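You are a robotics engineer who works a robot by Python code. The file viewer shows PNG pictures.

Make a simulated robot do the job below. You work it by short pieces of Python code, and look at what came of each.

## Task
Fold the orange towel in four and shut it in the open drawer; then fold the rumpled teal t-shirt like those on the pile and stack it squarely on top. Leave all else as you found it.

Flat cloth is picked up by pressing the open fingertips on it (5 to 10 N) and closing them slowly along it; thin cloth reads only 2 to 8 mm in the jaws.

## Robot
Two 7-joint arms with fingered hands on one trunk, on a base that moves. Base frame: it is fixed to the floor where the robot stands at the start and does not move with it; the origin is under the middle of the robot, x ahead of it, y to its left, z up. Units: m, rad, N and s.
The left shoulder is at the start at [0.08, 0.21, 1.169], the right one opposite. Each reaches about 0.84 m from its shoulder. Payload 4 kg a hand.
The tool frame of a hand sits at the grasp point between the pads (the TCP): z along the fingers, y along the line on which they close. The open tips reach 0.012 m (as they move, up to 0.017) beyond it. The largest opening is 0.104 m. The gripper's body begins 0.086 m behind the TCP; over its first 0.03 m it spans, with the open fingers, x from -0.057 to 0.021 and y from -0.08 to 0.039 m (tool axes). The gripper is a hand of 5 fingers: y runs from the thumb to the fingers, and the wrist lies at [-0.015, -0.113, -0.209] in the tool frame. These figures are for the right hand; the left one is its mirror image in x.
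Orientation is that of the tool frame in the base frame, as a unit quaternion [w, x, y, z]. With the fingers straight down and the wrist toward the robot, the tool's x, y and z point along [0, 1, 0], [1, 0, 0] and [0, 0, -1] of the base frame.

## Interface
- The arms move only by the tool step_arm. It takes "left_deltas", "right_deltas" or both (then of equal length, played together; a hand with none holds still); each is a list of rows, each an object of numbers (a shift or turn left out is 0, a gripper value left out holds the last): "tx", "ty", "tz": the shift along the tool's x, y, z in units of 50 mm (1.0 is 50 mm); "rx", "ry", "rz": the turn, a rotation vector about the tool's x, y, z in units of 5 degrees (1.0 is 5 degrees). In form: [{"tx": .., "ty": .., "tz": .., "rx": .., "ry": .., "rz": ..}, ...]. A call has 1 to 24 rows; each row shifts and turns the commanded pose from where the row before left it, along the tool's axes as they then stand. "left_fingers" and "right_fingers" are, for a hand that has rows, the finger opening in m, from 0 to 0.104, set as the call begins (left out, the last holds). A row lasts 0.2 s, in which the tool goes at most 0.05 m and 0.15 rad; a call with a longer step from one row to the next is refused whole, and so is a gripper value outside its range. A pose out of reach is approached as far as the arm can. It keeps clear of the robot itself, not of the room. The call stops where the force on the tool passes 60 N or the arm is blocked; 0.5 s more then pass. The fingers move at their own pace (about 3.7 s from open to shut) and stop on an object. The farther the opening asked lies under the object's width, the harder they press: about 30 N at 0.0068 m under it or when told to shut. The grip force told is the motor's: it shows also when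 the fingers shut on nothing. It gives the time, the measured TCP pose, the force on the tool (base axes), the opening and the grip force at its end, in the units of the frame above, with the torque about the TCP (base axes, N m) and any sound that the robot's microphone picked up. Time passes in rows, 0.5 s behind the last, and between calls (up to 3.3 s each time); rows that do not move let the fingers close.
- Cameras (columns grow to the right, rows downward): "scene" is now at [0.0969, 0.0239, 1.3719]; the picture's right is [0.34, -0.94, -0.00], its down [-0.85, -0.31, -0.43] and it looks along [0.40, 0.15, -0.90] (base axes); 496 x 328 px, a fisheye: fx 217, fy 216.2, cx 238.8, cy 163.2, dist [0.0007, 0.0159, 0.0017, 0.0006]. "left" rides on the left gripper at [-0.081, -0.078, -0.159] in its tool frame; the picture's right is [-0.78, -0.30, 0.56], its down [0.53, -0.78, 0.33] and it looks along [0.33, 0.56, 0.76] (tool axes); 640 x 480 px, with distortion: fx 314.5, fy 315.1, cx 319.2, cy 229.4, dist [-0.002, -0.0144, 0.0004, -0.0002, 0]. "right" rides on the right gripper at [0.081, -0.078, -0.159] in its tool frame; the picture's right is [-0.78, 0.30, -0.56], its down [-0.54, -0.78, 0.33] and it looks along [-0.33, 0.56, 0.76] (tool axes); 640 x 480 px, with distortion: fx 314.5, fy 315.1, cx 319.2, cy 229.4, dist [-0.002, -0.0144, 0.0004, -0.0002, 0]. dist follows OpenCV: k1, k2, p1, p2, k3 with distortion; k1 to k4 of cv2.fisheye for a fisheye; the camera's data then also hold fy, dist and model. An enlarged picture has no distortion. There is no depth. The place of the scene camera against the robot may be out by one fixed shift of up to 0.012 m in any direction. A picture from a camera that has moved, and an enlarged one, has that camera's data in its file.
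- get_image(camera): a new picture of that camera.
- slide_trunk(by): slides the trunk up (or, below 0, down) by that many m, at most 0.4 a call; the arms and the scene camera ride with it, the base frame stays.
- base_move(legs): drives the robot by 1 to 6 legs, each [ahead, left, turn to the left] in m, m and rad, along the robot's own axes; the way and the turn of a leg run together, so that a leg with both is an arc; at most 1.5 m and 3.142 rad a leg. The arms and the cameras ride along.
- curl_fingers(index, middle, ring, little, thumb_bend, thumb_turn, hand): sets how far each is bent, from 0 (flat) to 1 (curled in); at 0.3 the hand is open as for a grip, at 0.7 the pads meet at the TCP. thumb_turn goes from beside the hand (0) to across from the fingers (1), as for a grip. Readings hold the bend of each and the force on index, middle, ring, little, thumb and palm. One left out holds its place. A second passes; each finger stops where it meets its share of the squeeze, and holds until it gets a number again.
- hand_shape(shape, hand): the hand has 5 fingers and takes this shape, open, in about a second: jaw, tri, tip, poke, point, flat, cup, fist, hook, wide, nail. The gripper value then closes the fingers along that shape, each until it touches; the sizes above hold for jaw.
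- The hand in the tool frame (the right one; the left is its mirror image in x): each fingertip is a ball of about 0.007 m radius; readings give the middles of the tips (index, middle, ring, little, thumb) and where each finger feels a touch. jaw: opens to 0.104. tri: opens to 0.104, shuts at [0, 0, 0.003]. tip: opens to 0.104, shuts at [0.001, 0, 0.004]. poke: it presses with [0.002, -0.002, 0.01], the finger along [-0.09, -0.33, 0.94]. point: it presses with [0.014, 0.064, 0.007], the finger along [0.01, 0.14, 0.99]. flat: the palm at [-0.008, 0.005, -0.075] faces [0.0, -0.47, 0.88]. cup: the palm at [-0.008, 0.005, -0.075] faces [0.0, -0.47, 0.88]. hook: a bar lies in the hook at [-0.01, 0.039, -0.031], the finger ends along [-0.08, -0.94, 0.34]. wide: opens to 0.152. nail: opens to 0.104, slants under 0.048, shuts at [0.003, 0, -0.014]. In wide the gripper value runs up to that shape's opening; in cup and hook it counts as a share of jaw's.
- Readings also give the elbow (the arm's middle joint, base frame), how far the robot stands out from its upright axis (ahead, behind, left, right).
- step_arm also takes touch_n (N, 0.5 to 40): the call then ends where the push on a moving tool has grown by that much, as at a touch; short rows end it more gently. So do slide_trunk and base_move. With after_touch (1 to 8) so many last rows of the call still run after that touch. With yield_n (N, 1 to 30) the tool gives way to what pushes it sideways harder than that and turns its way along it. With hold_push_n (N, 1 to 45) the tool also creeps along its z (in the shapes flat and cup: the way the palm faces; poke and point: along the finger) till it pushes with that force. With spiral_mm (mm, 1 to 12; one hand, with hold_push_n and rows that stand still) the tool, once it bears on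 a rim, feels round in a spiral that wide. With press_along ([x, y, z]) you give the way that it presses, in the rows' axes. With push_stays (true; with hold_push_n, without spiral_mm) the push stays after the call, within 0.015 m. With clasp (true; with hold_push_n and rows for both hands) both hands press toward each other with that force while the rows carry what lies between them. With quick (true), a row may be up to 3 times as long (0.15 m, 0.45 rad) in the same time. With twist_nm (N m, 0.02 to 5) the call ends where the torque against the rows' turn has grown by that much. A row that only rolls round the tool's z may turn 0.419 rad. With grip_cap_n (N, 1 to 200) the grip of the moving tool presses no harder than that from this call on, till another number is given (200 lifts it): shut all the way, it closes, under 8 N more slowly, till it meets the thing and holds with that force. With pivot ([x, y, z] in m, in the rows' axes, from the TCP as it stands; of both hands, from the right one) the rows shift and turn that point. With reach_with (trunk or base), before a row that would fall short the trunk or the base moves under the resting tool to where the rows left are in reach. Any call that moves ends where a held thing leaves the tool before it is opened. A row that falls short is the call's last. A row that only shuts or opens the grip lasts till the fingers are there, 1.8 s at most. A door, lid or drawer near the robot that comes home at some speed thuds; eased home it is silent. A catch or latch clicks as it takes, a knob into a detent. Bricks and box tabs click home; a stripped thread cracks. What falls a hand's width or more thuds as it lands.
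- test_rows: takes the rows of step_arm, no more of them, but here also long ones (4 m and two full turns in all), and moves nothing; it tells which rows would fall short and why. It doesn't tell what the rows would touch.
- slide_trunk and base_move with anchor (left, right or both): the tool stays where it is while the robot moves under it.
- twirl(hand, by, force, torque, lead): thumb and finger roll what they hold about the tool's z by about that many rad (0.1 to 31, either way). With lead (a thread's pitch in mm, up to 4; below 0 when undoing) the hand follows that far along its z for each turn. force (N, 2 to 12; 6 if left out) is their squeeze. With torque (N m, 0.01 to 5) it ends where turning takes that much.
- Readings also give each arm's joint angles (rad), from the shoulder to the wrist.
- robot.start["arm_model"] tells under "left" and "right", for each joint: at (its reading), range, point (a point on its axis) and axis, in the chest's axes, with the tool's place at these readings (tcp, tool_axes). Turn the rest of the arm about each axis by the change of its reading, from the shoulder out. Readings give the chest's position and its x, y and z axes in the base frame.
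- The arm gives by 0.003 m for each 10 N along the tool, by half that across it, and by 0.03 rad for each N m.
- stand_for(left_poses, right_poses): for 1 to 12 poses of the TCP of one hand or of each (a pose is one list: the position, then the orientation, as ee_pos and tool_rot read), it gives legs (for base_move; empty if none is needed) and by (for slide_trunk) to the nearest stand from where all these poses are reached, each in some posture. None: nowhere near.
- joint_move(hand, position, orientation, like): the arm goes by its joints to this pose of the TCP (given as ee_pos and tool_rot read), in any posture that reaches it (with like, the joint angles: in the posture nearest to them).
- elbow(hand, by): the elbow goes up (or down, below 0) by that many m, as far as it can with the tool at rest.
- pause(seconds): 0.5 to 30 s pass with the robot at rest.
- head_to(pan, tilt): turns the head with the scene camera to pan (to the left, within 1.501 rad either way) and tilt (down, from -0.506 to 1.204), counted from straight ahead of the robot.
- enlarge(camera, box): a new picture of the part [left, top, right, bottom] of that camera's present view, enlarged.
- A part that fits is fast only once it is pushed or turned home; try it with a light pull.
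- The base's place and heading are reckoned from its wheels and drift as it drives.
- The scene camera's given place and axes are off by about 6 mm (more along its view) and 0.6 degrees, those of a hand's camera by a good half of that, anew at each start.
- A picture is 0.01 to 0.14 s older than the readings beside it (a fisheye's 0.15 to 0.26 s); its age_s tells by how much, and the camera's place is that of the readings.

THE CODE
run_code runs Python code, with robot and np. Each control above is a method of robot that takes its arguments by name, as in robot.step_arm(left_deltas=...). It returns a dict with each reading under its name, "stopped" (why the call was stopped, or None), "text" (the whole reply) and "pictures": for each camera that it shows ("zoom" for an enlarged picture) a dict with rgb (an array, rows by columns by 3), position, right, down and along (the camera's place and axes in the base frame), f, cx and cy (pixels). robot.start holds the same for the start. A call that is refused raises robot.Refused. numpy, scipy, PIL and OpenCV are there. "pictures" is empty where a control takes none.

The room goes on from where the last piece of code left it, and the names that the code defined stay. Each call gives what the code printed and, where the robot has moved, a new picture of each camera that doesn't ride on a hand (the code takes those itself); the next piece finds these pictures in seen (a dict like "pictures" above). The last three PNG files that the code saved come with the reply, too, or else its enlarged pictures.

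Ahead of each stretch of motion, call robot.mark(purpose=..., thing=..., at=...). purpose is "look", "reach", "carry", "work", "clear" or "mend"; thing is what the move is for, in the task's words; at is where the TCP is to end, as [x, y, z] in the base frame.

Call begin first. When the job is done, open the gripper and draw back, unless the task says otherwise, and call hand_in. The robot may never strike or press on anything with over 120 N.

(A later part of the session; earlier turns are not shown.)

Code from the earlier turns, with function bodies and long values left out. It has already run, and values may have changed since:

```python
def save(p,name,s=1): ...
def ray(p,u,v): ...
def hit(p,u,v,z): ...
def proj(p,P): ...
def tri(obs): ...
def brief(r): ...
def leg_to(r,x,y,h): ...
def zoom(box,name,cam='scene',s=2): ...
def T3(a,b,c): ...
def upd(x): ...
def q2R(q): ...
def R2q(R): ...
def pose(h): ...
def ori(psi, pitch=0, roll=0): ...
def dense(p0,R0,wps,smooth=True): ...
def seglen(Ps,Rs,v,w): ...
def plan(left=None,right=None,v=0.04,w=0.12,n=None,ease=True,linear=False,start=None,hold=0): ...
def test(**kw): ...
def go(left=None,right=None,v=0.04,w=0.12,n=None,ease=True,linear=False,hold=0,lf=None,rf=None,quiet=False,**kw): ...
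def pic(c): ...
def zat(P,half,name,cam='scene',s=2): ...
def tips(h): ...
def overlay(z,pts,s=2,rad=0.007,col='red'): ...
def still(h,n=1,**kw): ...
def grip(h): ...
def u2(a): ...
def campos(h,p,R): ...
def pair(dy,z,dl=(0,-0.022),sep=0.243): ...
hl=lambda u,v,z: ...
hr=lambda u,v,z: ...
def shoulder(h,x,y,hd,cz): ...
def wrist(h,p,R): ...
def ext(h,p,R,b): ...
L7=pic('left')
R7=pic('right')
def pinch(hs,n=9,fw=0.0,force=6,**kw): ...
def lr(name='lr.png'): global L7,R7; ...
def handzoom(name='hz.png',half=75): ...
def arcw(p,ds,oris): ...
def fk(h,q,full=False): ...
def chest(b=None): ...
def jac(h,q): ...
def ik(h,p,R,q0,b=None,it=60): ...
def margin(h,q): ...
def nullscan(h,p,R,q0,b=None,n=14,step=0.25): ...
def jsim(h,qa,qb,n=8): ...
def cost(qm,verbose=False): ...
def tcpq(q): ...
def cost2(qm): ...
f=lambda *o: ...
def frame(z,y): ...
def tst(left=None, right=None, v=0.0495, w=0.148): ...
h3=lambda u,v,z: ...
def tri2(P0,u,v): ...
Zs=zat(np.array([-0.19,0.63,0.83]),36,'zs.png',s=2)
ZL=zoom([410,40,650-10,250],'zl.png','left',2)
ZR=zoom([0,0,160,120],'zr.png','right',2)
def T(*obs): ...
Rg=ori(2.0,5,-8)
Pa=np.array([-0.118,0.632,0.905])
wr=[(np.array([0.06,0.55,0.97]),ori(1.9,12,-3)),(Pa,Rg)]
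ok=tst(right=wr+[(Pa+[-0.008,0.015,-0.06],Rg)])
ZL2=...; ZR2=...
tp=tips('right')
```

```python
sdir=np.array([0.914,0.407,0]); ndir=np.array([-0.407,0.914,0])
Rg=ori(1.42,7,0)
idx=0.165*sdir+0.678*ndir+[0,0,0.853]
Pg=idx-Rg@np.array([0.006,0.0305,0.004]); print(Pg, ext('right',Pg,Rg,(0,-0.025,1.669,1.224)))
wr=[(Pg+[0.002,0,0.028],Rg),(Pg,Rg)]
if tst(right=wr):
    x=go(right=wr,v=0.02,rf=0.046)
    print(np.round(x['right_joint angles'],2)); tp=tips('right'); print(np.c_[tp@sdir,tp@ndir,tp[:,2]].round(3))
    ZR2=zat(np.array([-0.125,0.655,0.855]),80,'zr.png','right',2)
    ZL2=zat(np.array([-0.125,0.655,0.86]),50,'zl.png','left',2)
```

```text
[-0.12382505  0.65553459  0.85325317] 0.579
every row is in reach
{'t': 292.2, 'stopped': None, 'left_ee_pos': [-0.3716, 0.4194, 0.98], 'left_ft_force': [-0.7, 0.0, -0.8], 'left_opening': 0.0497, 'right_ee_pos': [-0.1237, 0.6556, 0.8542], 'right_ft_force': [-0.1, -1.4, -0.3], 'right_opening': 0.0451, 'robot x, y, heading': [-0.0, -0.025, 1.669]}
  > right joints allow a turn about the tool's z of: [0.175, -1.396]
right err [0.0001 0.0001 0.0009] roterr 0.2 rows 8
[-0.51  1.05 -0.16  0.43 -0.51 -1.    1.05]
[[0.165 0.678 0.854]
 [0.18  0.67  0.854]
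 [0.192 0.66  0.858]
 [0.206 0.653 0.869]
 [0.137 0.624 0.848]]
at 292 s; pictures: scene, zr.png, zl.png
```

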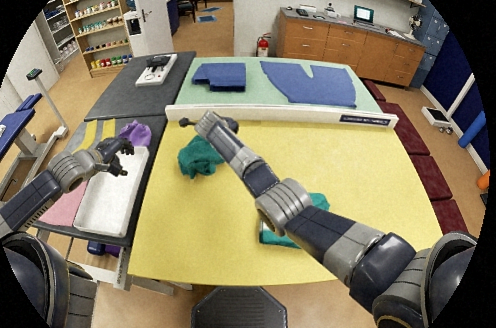

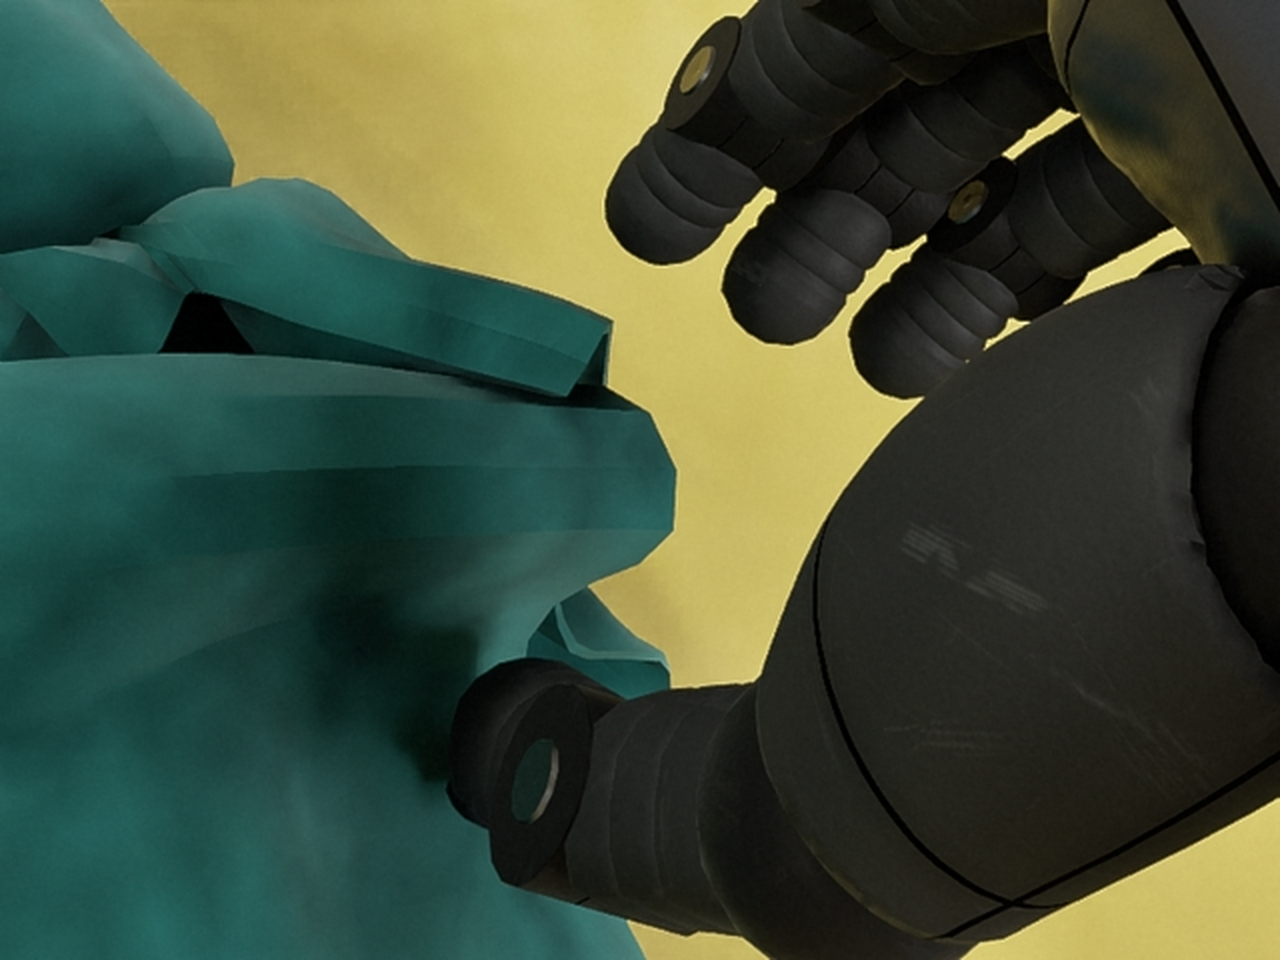

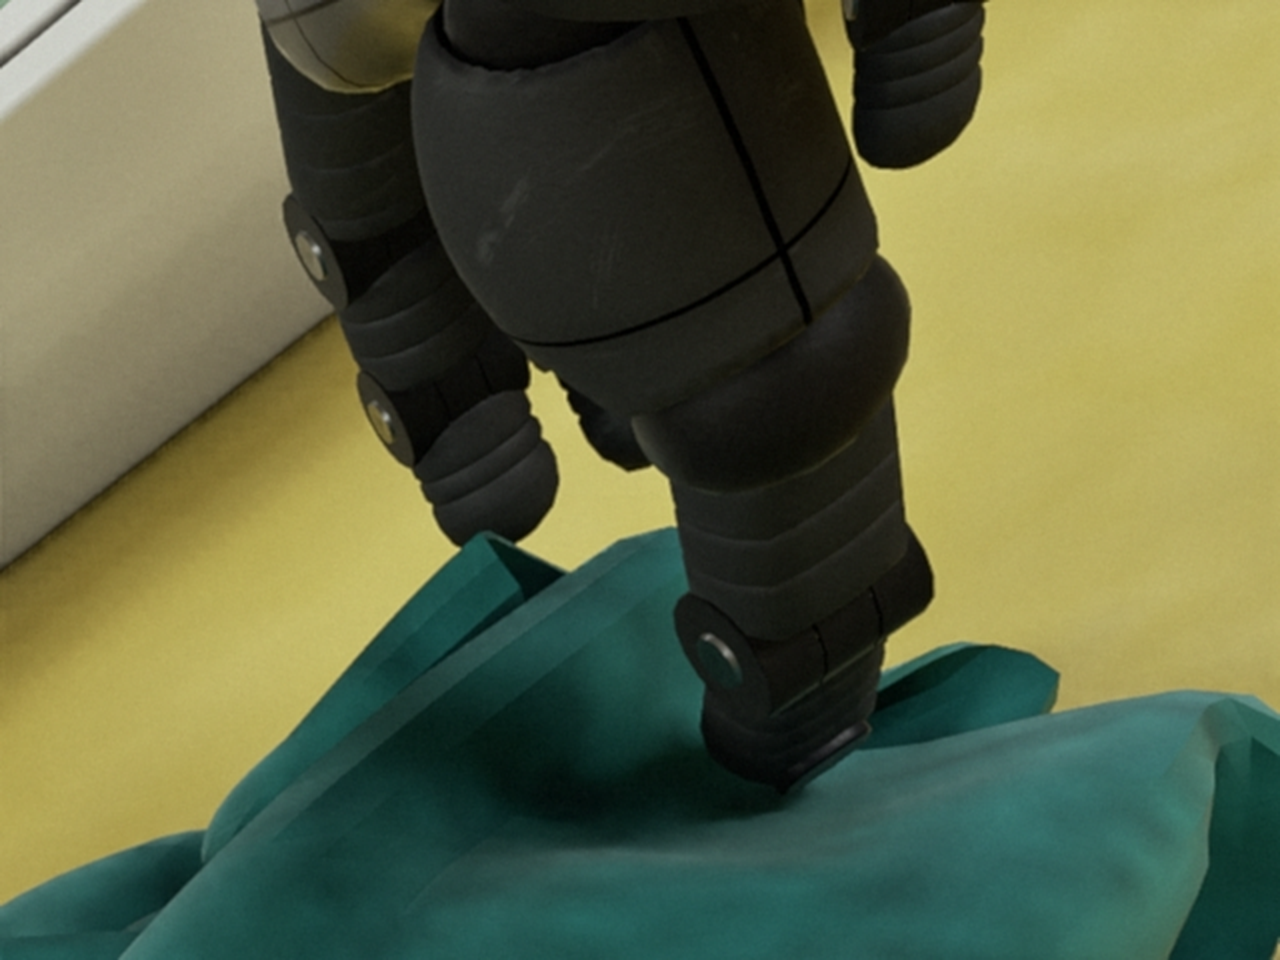

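```python
p,R=pose('right'); dr=np.r_[u2(1.42)[:2],0]
go(right=[(p-0.012*dr+0.003*sdir+[0,0,-0.001],Rg),(p-0.023*dr+0.000*sdir+[0,0,-0.005],Rg)],n=8,ease=False,rf=0.0,hold=2)
tp=tips('right'); print(np.c_[tp@sdir,tp@ndir,tp[:,2]].round(3))
ZR2=zat(np.array([-0.127,0.645,0.855]),80,'zr.png','right',2)
ZL2=zat(np.array([-0.125,0.655,0.86]),50,'zl.png','left',2)
```

```text
{'t': 294.7, 'stopped': None, 'left_ee_pos': [-0.3716, 0.4194, 0.98], 'left_ft_force': [-0.8, 0.0, -1.1], 'left_opening': 0.0497, 'right_ee_pos': [-0.127, 0.6329, 0.8492], 'right_ft_force': [-0.4, -0.4, 1.4], 'right_opening': 0.0, 'robot x, y, heading': [-0.0, -0.025, 1.669]}
  > right joints allow a turn about the tool's z of: [0.349, -1.571]
right err [0.0002 0.     0.    ] roterr 0.2 rows 10
[[0.139 0.638 0.844]
 [0.152 0.624 0.847]
 [0.164 0.615 0.849]
 [0.178 0.607 0.863]
 [0.143 0.626 0.846]]
at 295 s; pictures: scene, zr.png, zl.png
```

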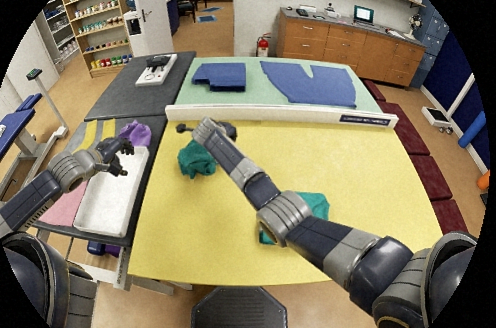

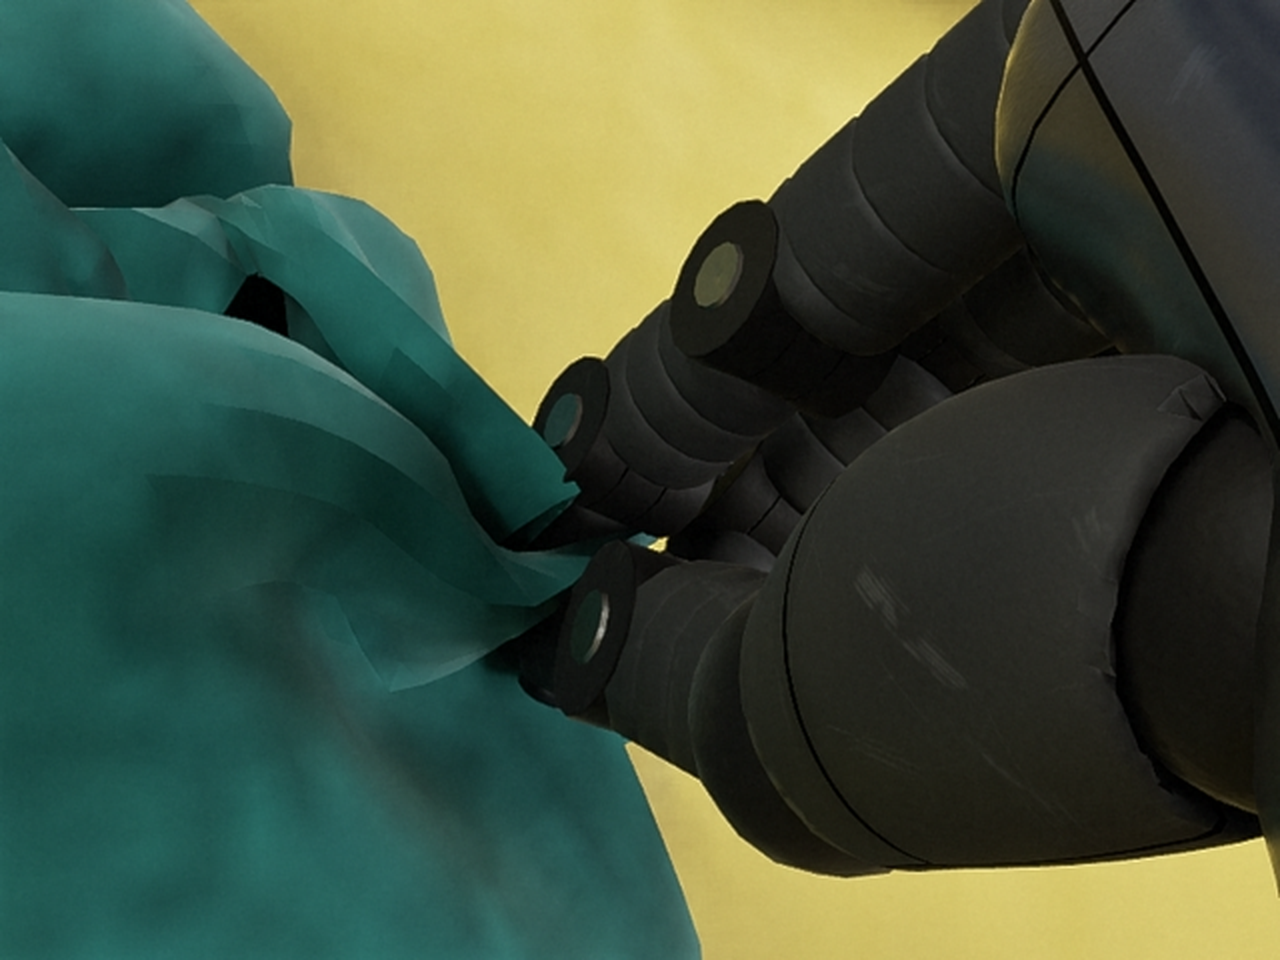

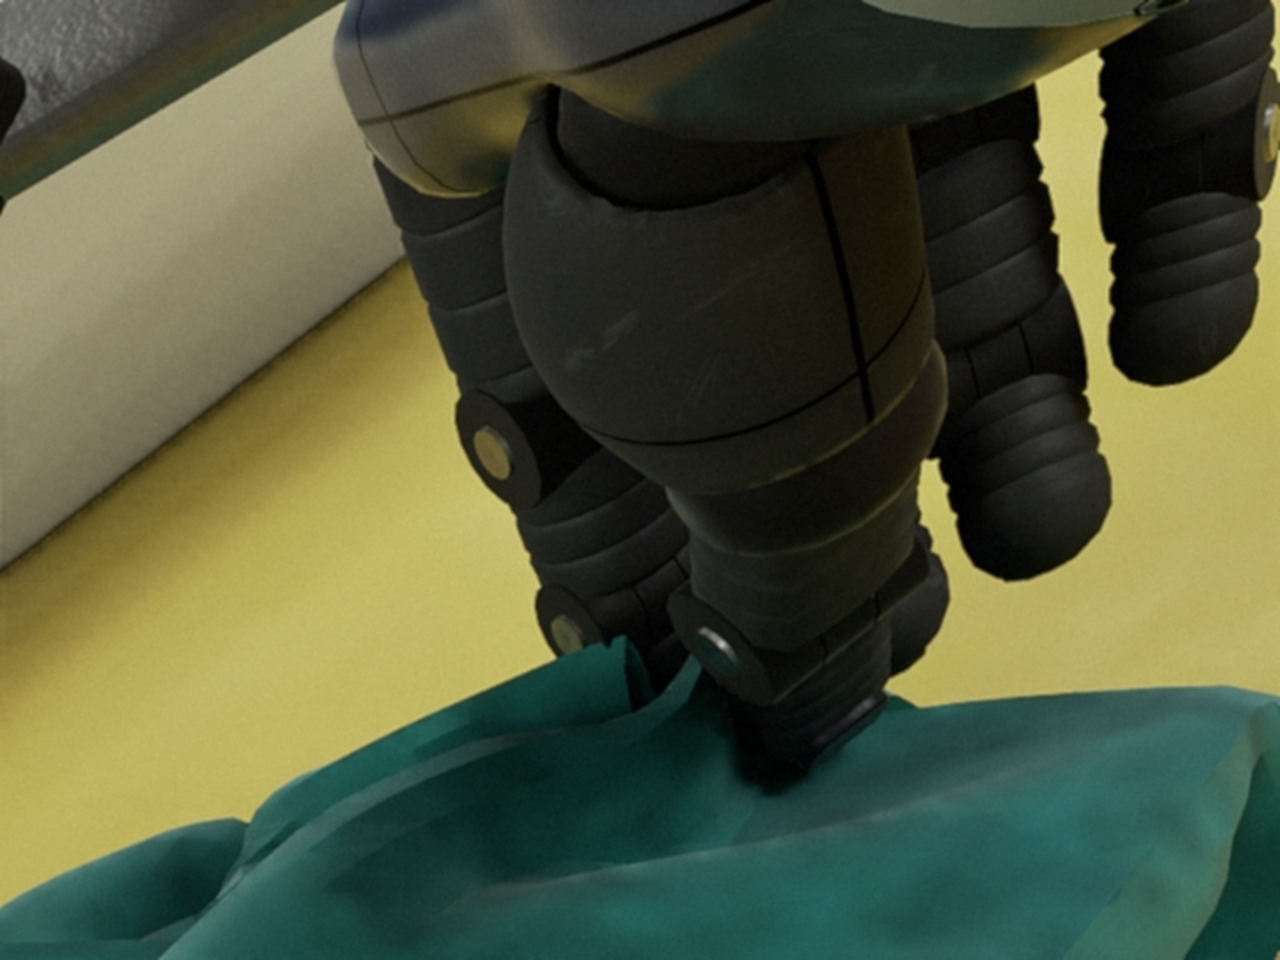

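```python
p,R=pose('right')
robot.mark(purpose='carry',thing='teal t-shirt',at=[-0.08,0.46,1.40])
go(right=[(p+[0.01,-0.015,0.03],Rg),(p+[0.015,-0.04,0.10],ori(1.55,15,0))],v=0.03)
lr()
```

```text
{'t': 296.5, 'stopped': None, 'left_ee_pos': [-0.3717, 0.4195, 0.9799], 'left_ft_force': [-0.7, 0.2, -1.0], 'left_opening': 0.0497, 'right_ee_pos': [-0.1124, 0.5923, 0.9487], 'right_ft_force': [1.7, -1.5, -2.2], 'right_opening': 0.0, 'robot x, y, heading': [-0.0, -0.025, 1.669]}
  > right joints allow a turn about the tool's z of: [1.222, -2.269]
right err [-0.0004 -0.0006 -0.0005] roterr 0.6 rows 6
at 297 s; pictures: scene, lr.png
```

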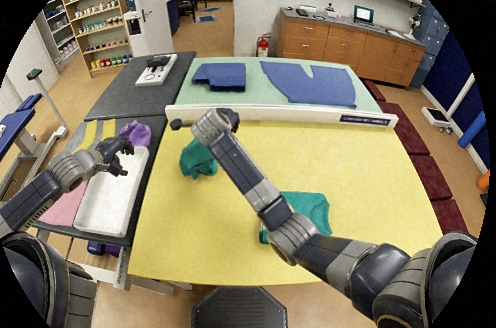

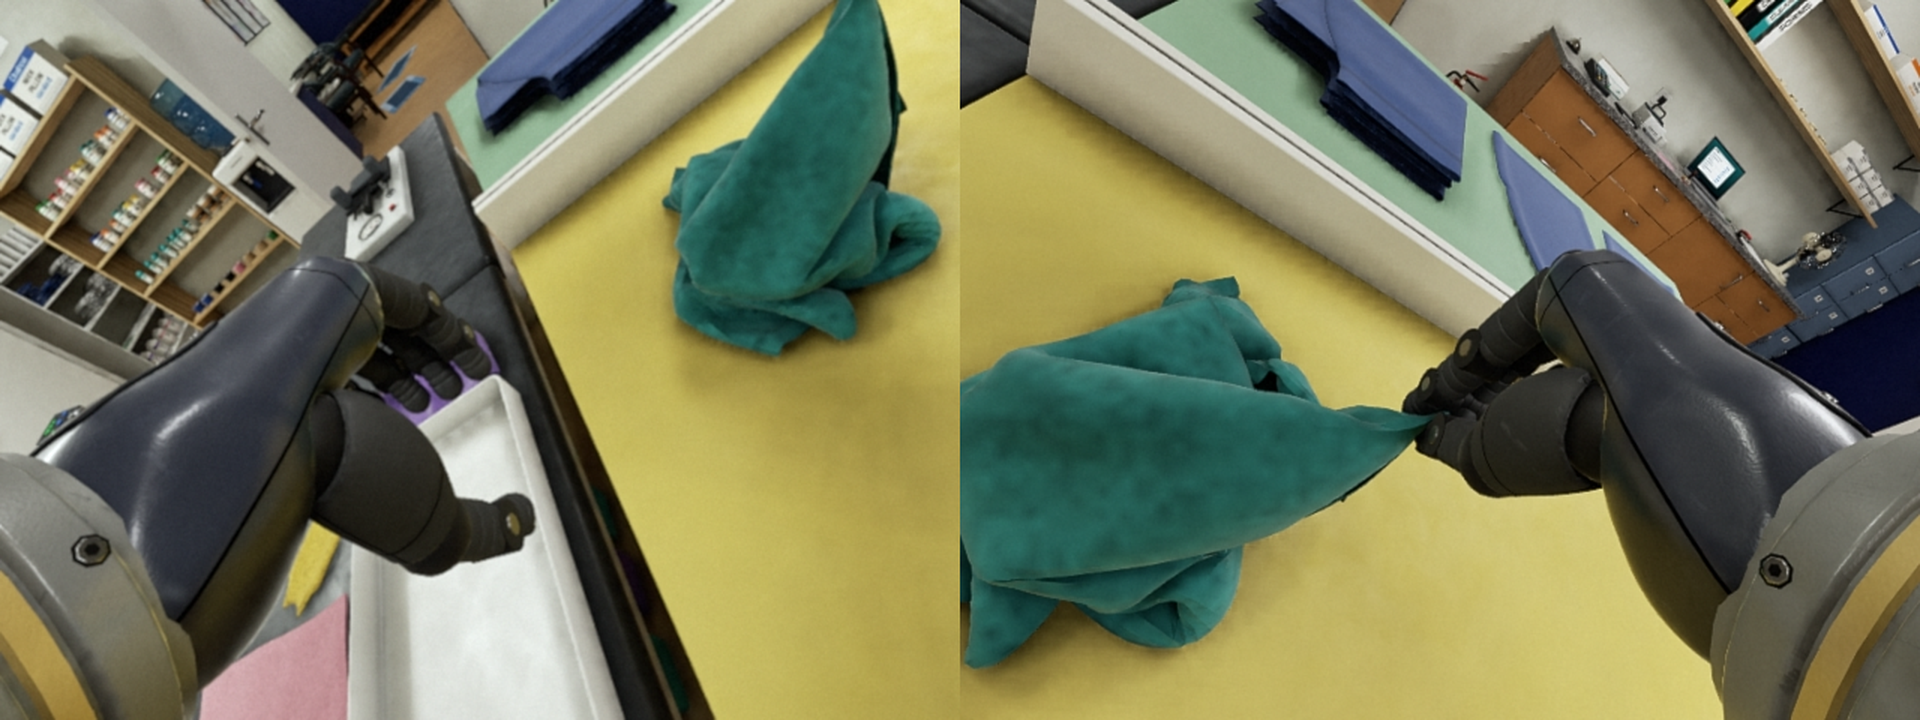

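```python
wr=[(np.array([-0.10,0.56,1.06]),ori(1.9,35,0)),(np.array([-0.07,0.52,1.19]),ori(2.25,55,0))]
if tst(right=wr):
    x=go(right=wr,v=0.04); print(np.round(x['right_joint angles'],2),x['right_elbow'])
    x=upd(robot.slide_trunk(by=0.235)); brief(x)
    S=pic('scene'); save(S,'s.png',2)
    Zs=zat(np.array([-0.07,0.52,1.15]),85,'zs.png',s=2)
    lr()
```

```text
every row is in reach
{'t': 299.4, 'stopped': None, 'left_ee_pos': [-0.3717, 0.4194, 0.98], 'left_ft_force': [-0.7, -0.3, -0.9], 'left_opening': 0.0497, 'right_ee_pos': [-0.0684, 0.5197, 1.19], 'right_ft_force': [0.3, 0.0, -4.0], 'right_opening': 0.0, 'robot x, y, heading': [-0.0, -0.025, 1.669]}
  > right joints allow a turn about the tool's z of: [3.491, -3.84]
right err [ 0.0016 -0.0003  0.    ] roterr 0.6 rows 10
[-0.07  0.56 -0.25  2.    0.37 -0.92 -0.08] [0.183, 0.214, 0.96]
{'t': 303.2, 'stopped': None, 'left_ee_pos': [-0.3721, 0.4195, 1.2143], 'left_ft_force': [-1.9, -0.8, -0.9], 'left_opening': 0.0497, 'right_ee_pos': [-0.0683, 0.5209, 1.4243], 'right_ft_force': [0.1, -1.3, -2.5], 'right_opening': 0.0, 'robot x, y, heading': [-0.0, -0.025, 1.669]}
at 304 s; pictures: scene, s.png, zs.png, lr.png
```

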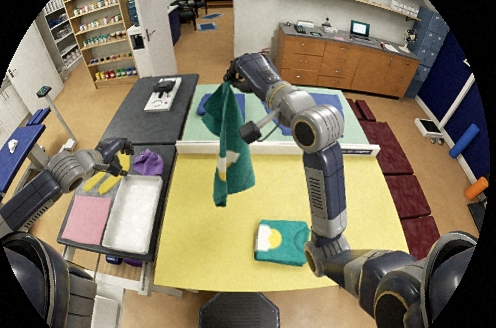

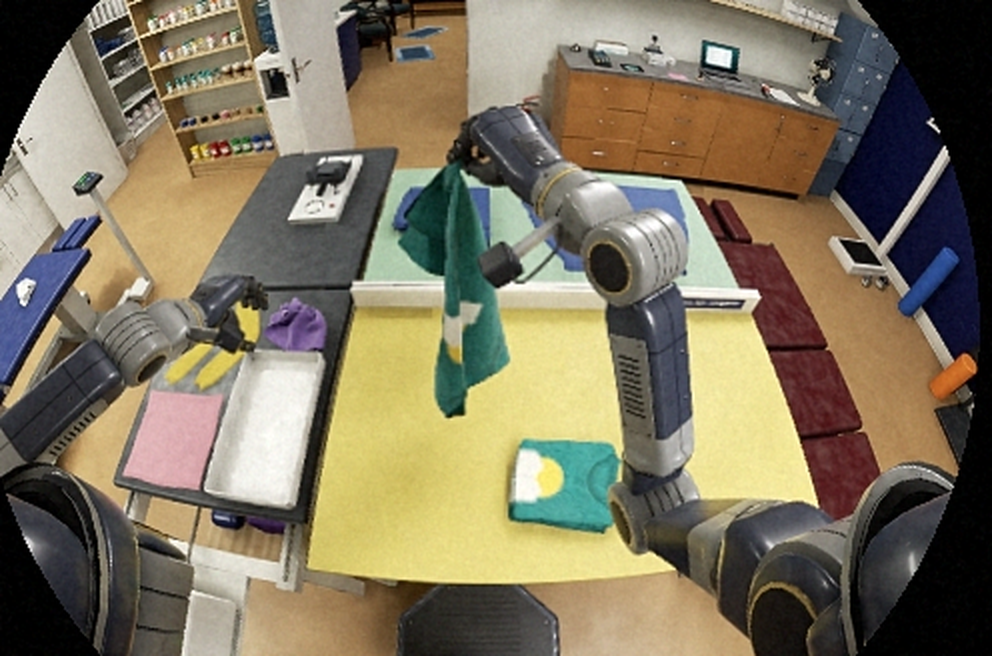

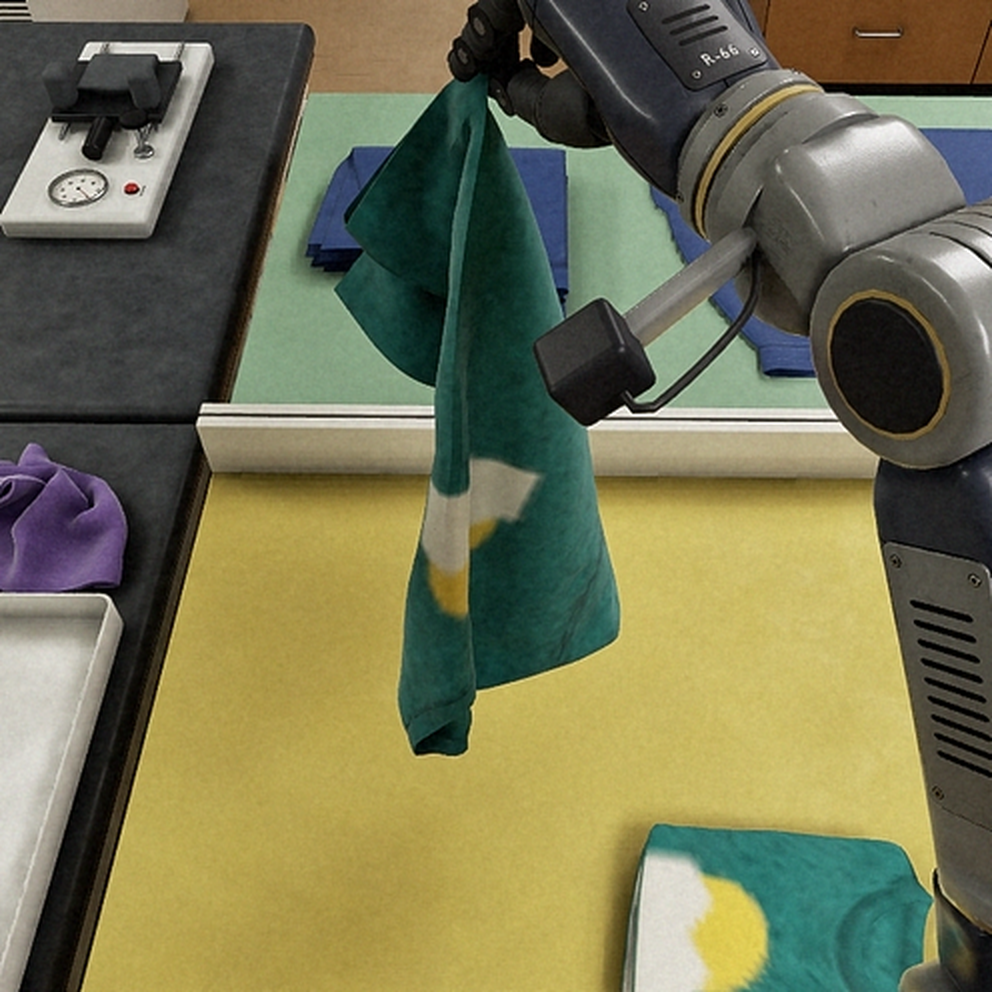

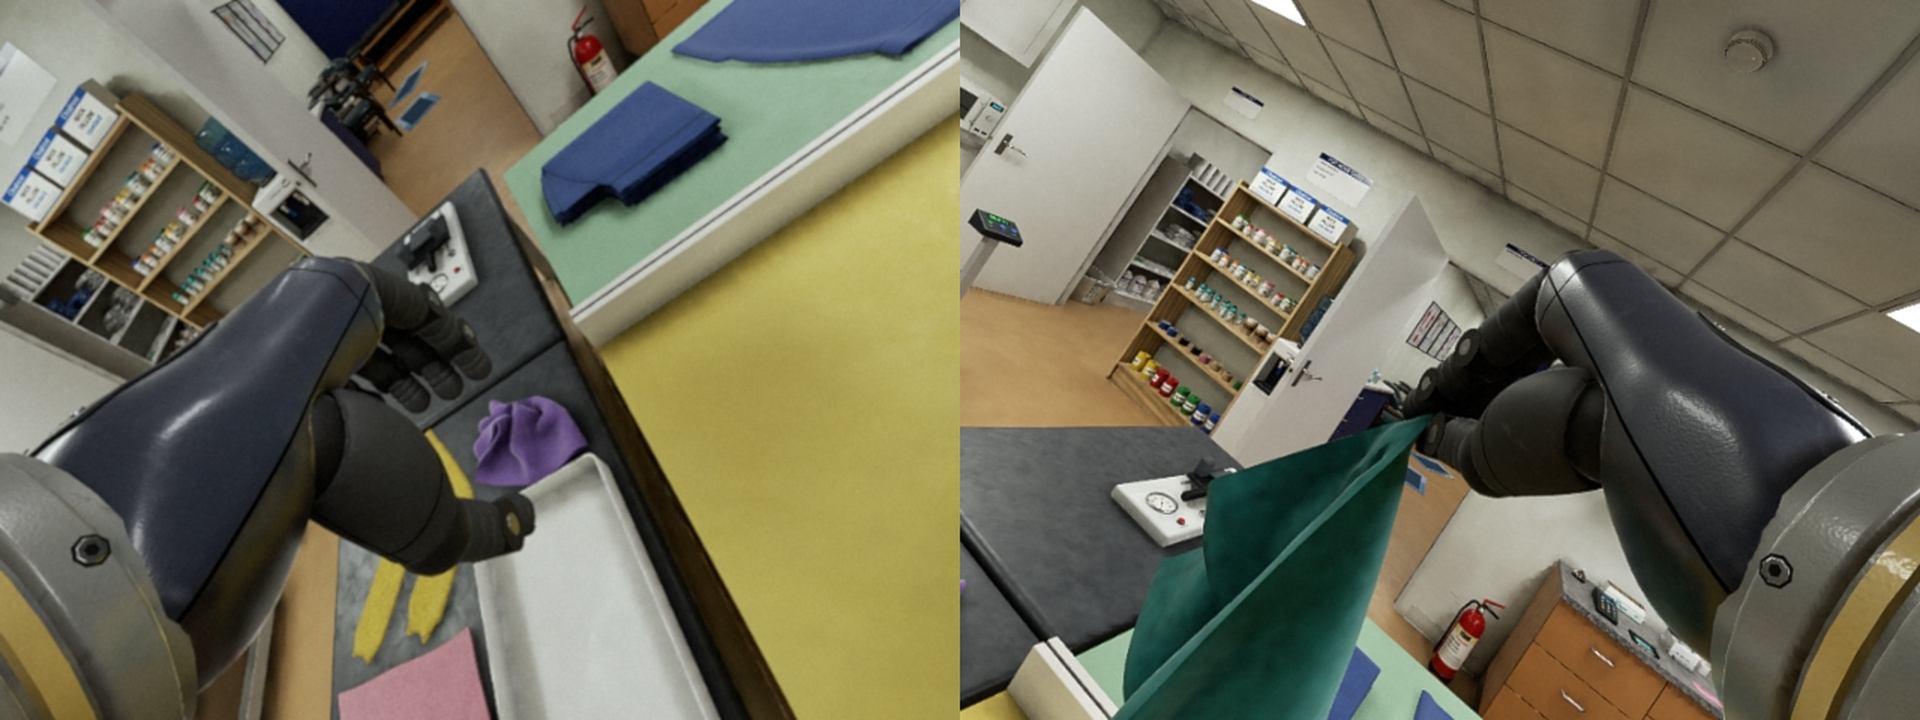

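```python
ZR=zoom([40,240,360,480],'zr.png','right',2)
Zs2=zat(np.array([-0.10,0.55,1.28]),45,'zs2.png',s=2)
def R7p(u,v): return (R7,(u-960)/1.5*2,v/1.5*2)
def L7p(u,v): return (L7,u/1.5*2,v/1.5*2)
print('A',T((Zs,345,220),R7p(1212,478)),'B',T((Zs,335,290),R7p(1163,557)))
print(pose('right')[0])
```

```text
A (array([-0.147 ,  0.5283,  1.3448]), [0.002, 0.002]) B (array([-0.168 ,  0.5619,  1.2737]), [0.0004, 0.0004])
[-0.0683  0.5209  1.4243]
at 304 s; pictures: zr.png, zs2.png
```

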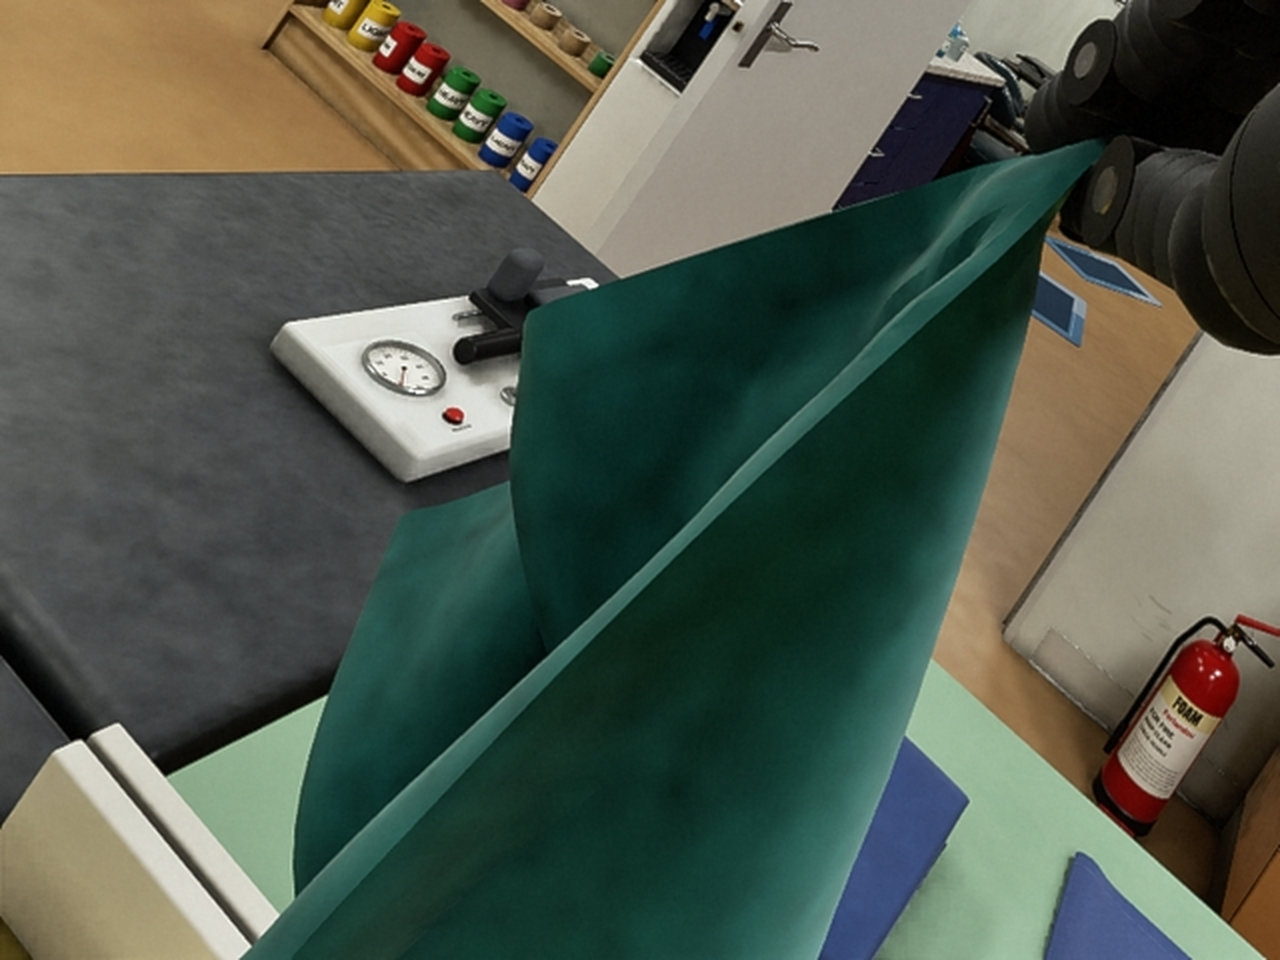

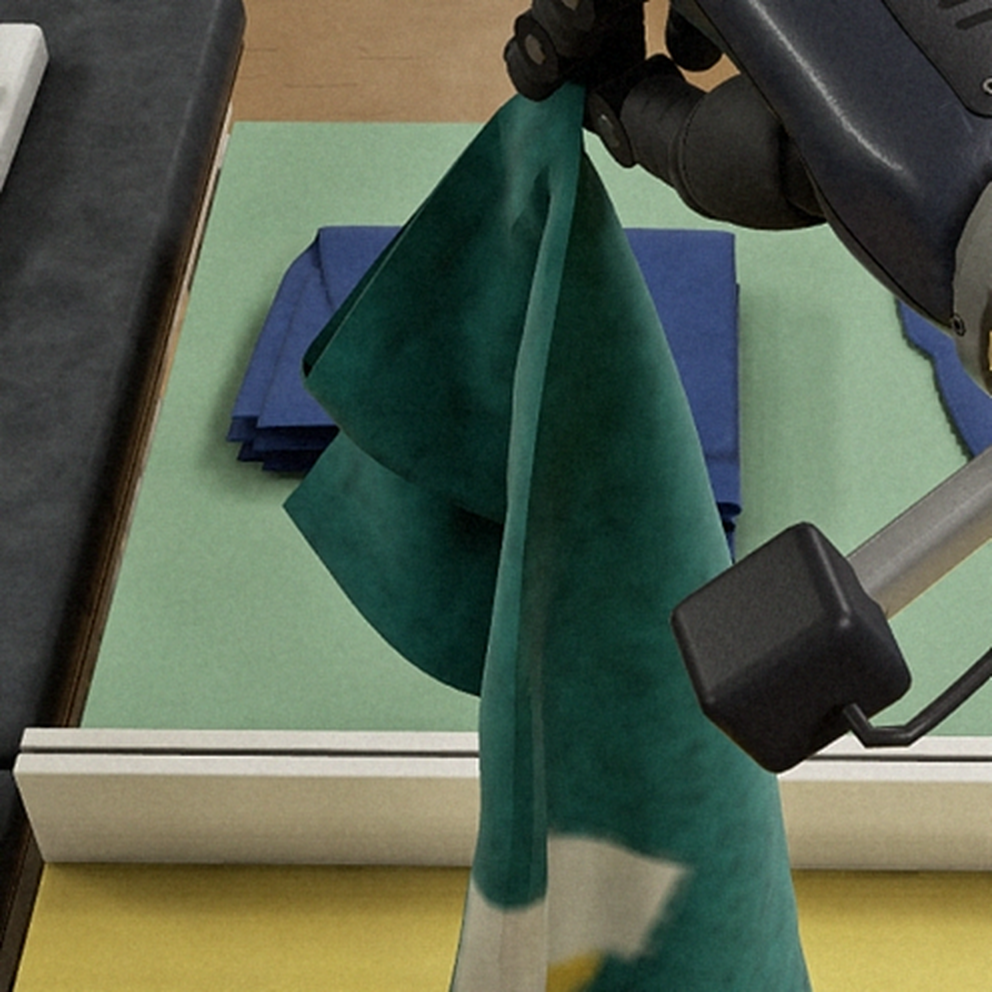

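```python
B=np.array([-0.168,0.562,1.274])
Rb=ori(1.4,8,-50)
Pp=B-0.07*Rb[:,2]
print(Pp,campos('left',B,Rb))
wl=[(np.array([-0.31,0.50,1.29]),ori(1.5,12,-25)),(Pp,Rb)]
if tst(left=wl+[(B+0.02*Rb[:,2],Rb)]):
    robot.mark(purpose='reach',thing='teal t-shirt',at=B.tolist())
    x=go(left=wl,v=0.04,lf=0.055); print(np.round(x['left_joint angles'],2),x['left_elbow'])
    L=pic('left'); save(L,'l.png',2)
    Zs2=zat(np.array([-0.14,0.55,1.28]),45,'zs2.png',s=2)
    ZR=zoom([40,240,360,480],'zr.png','right',2)
```

```text
[-0.22190723  0.56494317  1.31855724] [-0.2537344   0.47520871  1.42579883]
every row is in reach
{'t': 306.8, 'stopped': None, 'left_ee_pos': [-0.221, 0.5643, 1.3188], 'left_ft_force': [0.9, -3.6, -1.0], 'left_opening': 0.0545, 'right_ee_pos': [-0.0686, 0.5194, 1.4255], 'right_ft_force': [-1.2, -2.8, -2.5], 'right_opening': 0.0, 'robot x, y, heading': [-0.0, -0.025, 1.669]}
  > left joints allow a turn about the tool's z of: [1.222, -0.698]
left err [ 0.0009 -0.0006  0.0002] roterr 0.1 rows 10
[ 0.92  1.35 -1.37  1.2   2.2  -0.92 -0.05] [-0.473, 0.171, 1.39]
at 308 s; pictures: scene, l.png, zs2.png, zr.png
```

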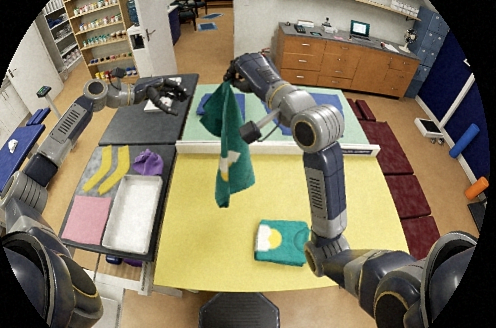

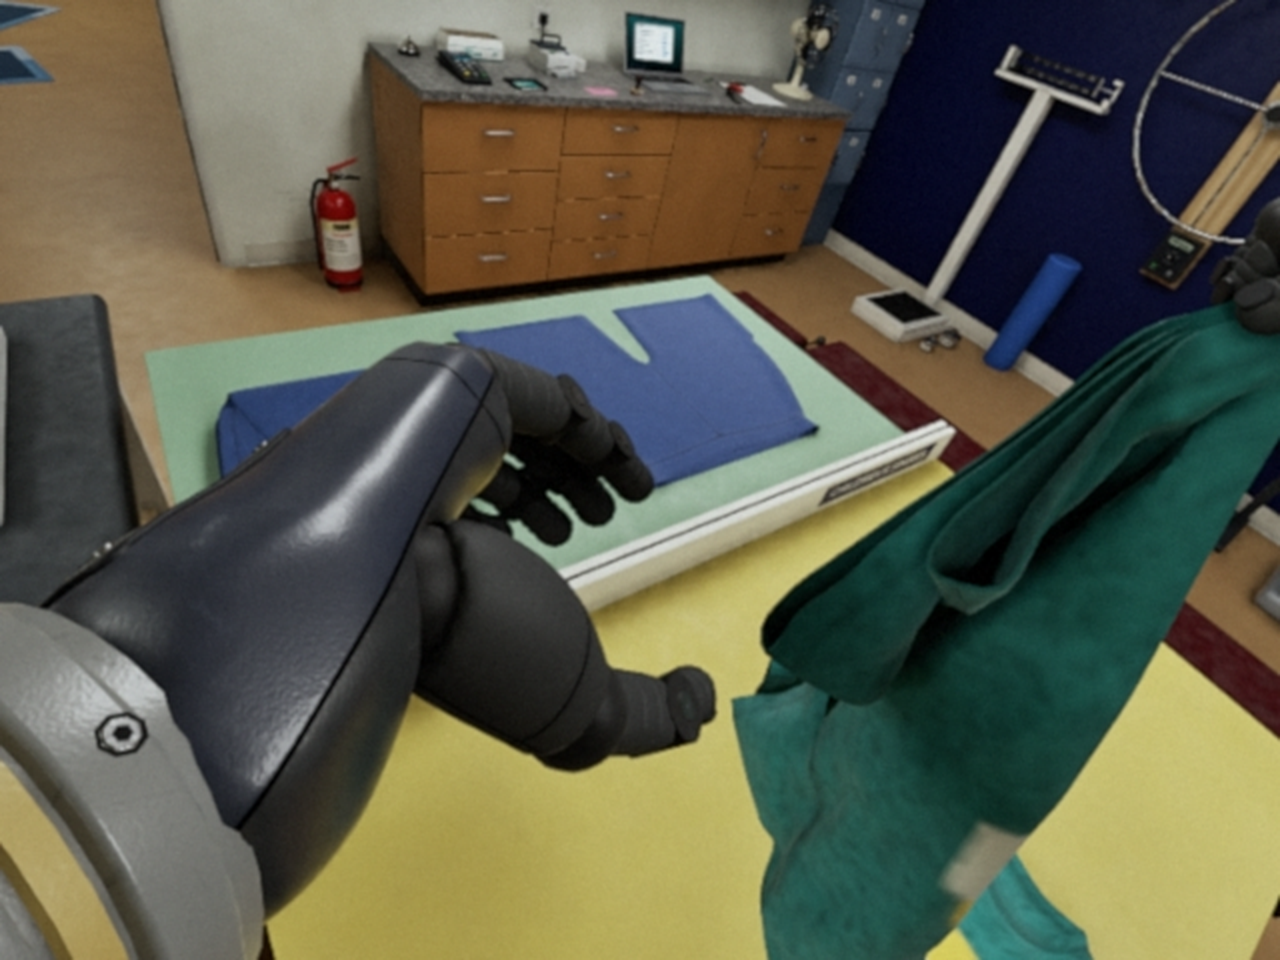

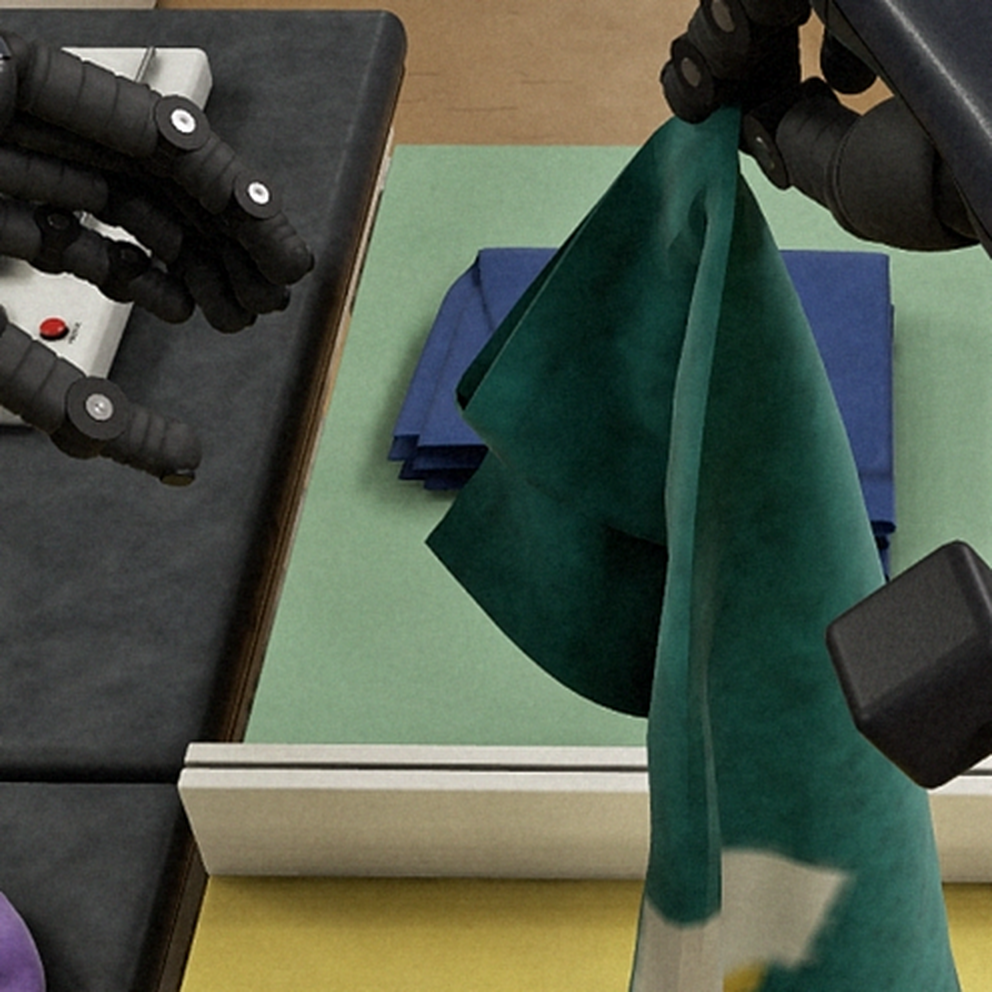

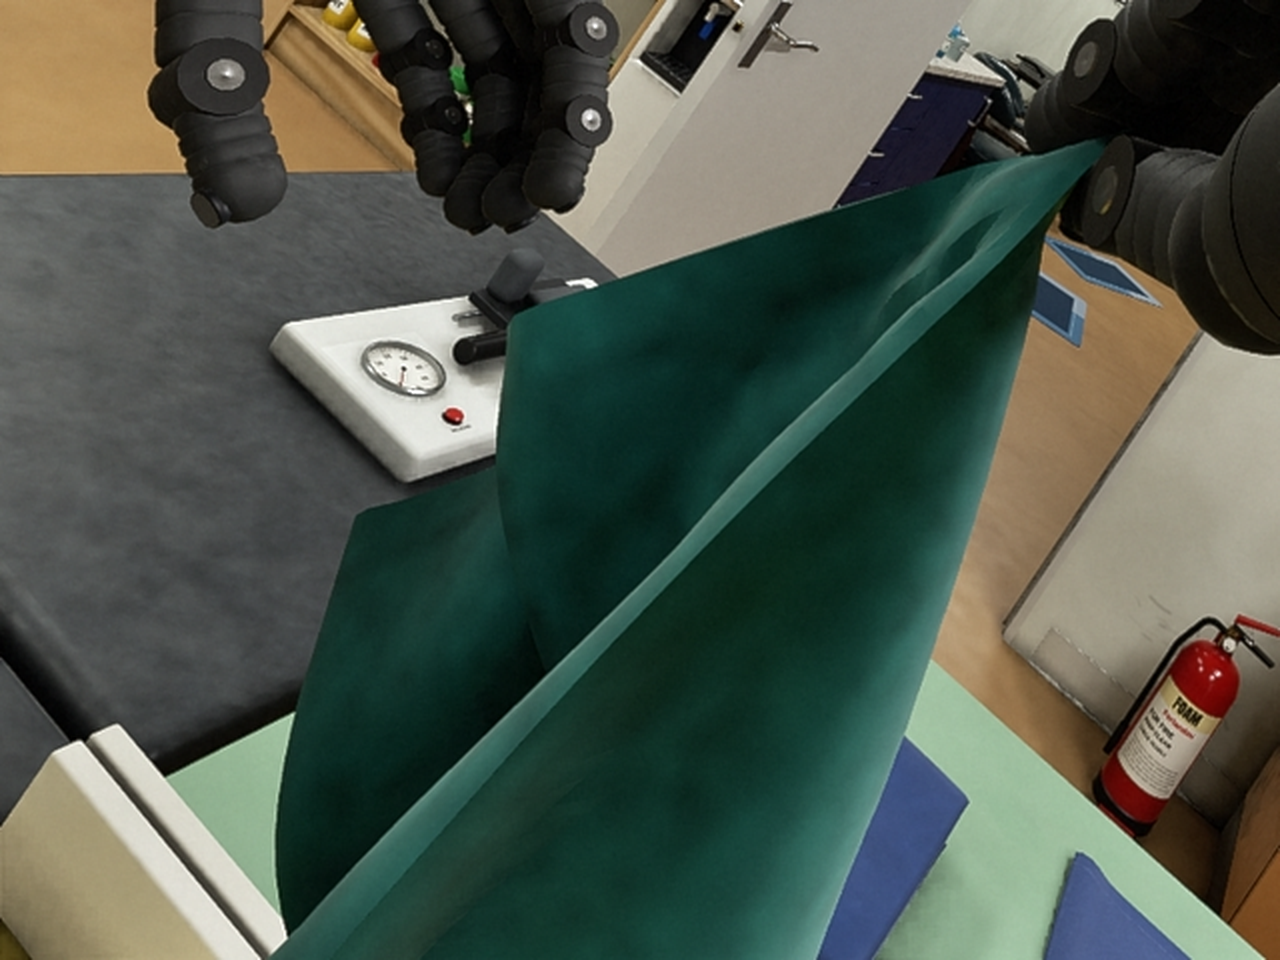

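```python
ZL=zoom([320,220,560,400],'zl.png','left',2)
ZR=zoom([40,240,360,480],'zr.png','right',2)
Zs2=zat(np.array([-0.14,0.55,1.28]),45,'zs2.png',s=2)
```

```text
at 308 s; pictures: zl.png, zr.png, zs2.png
```

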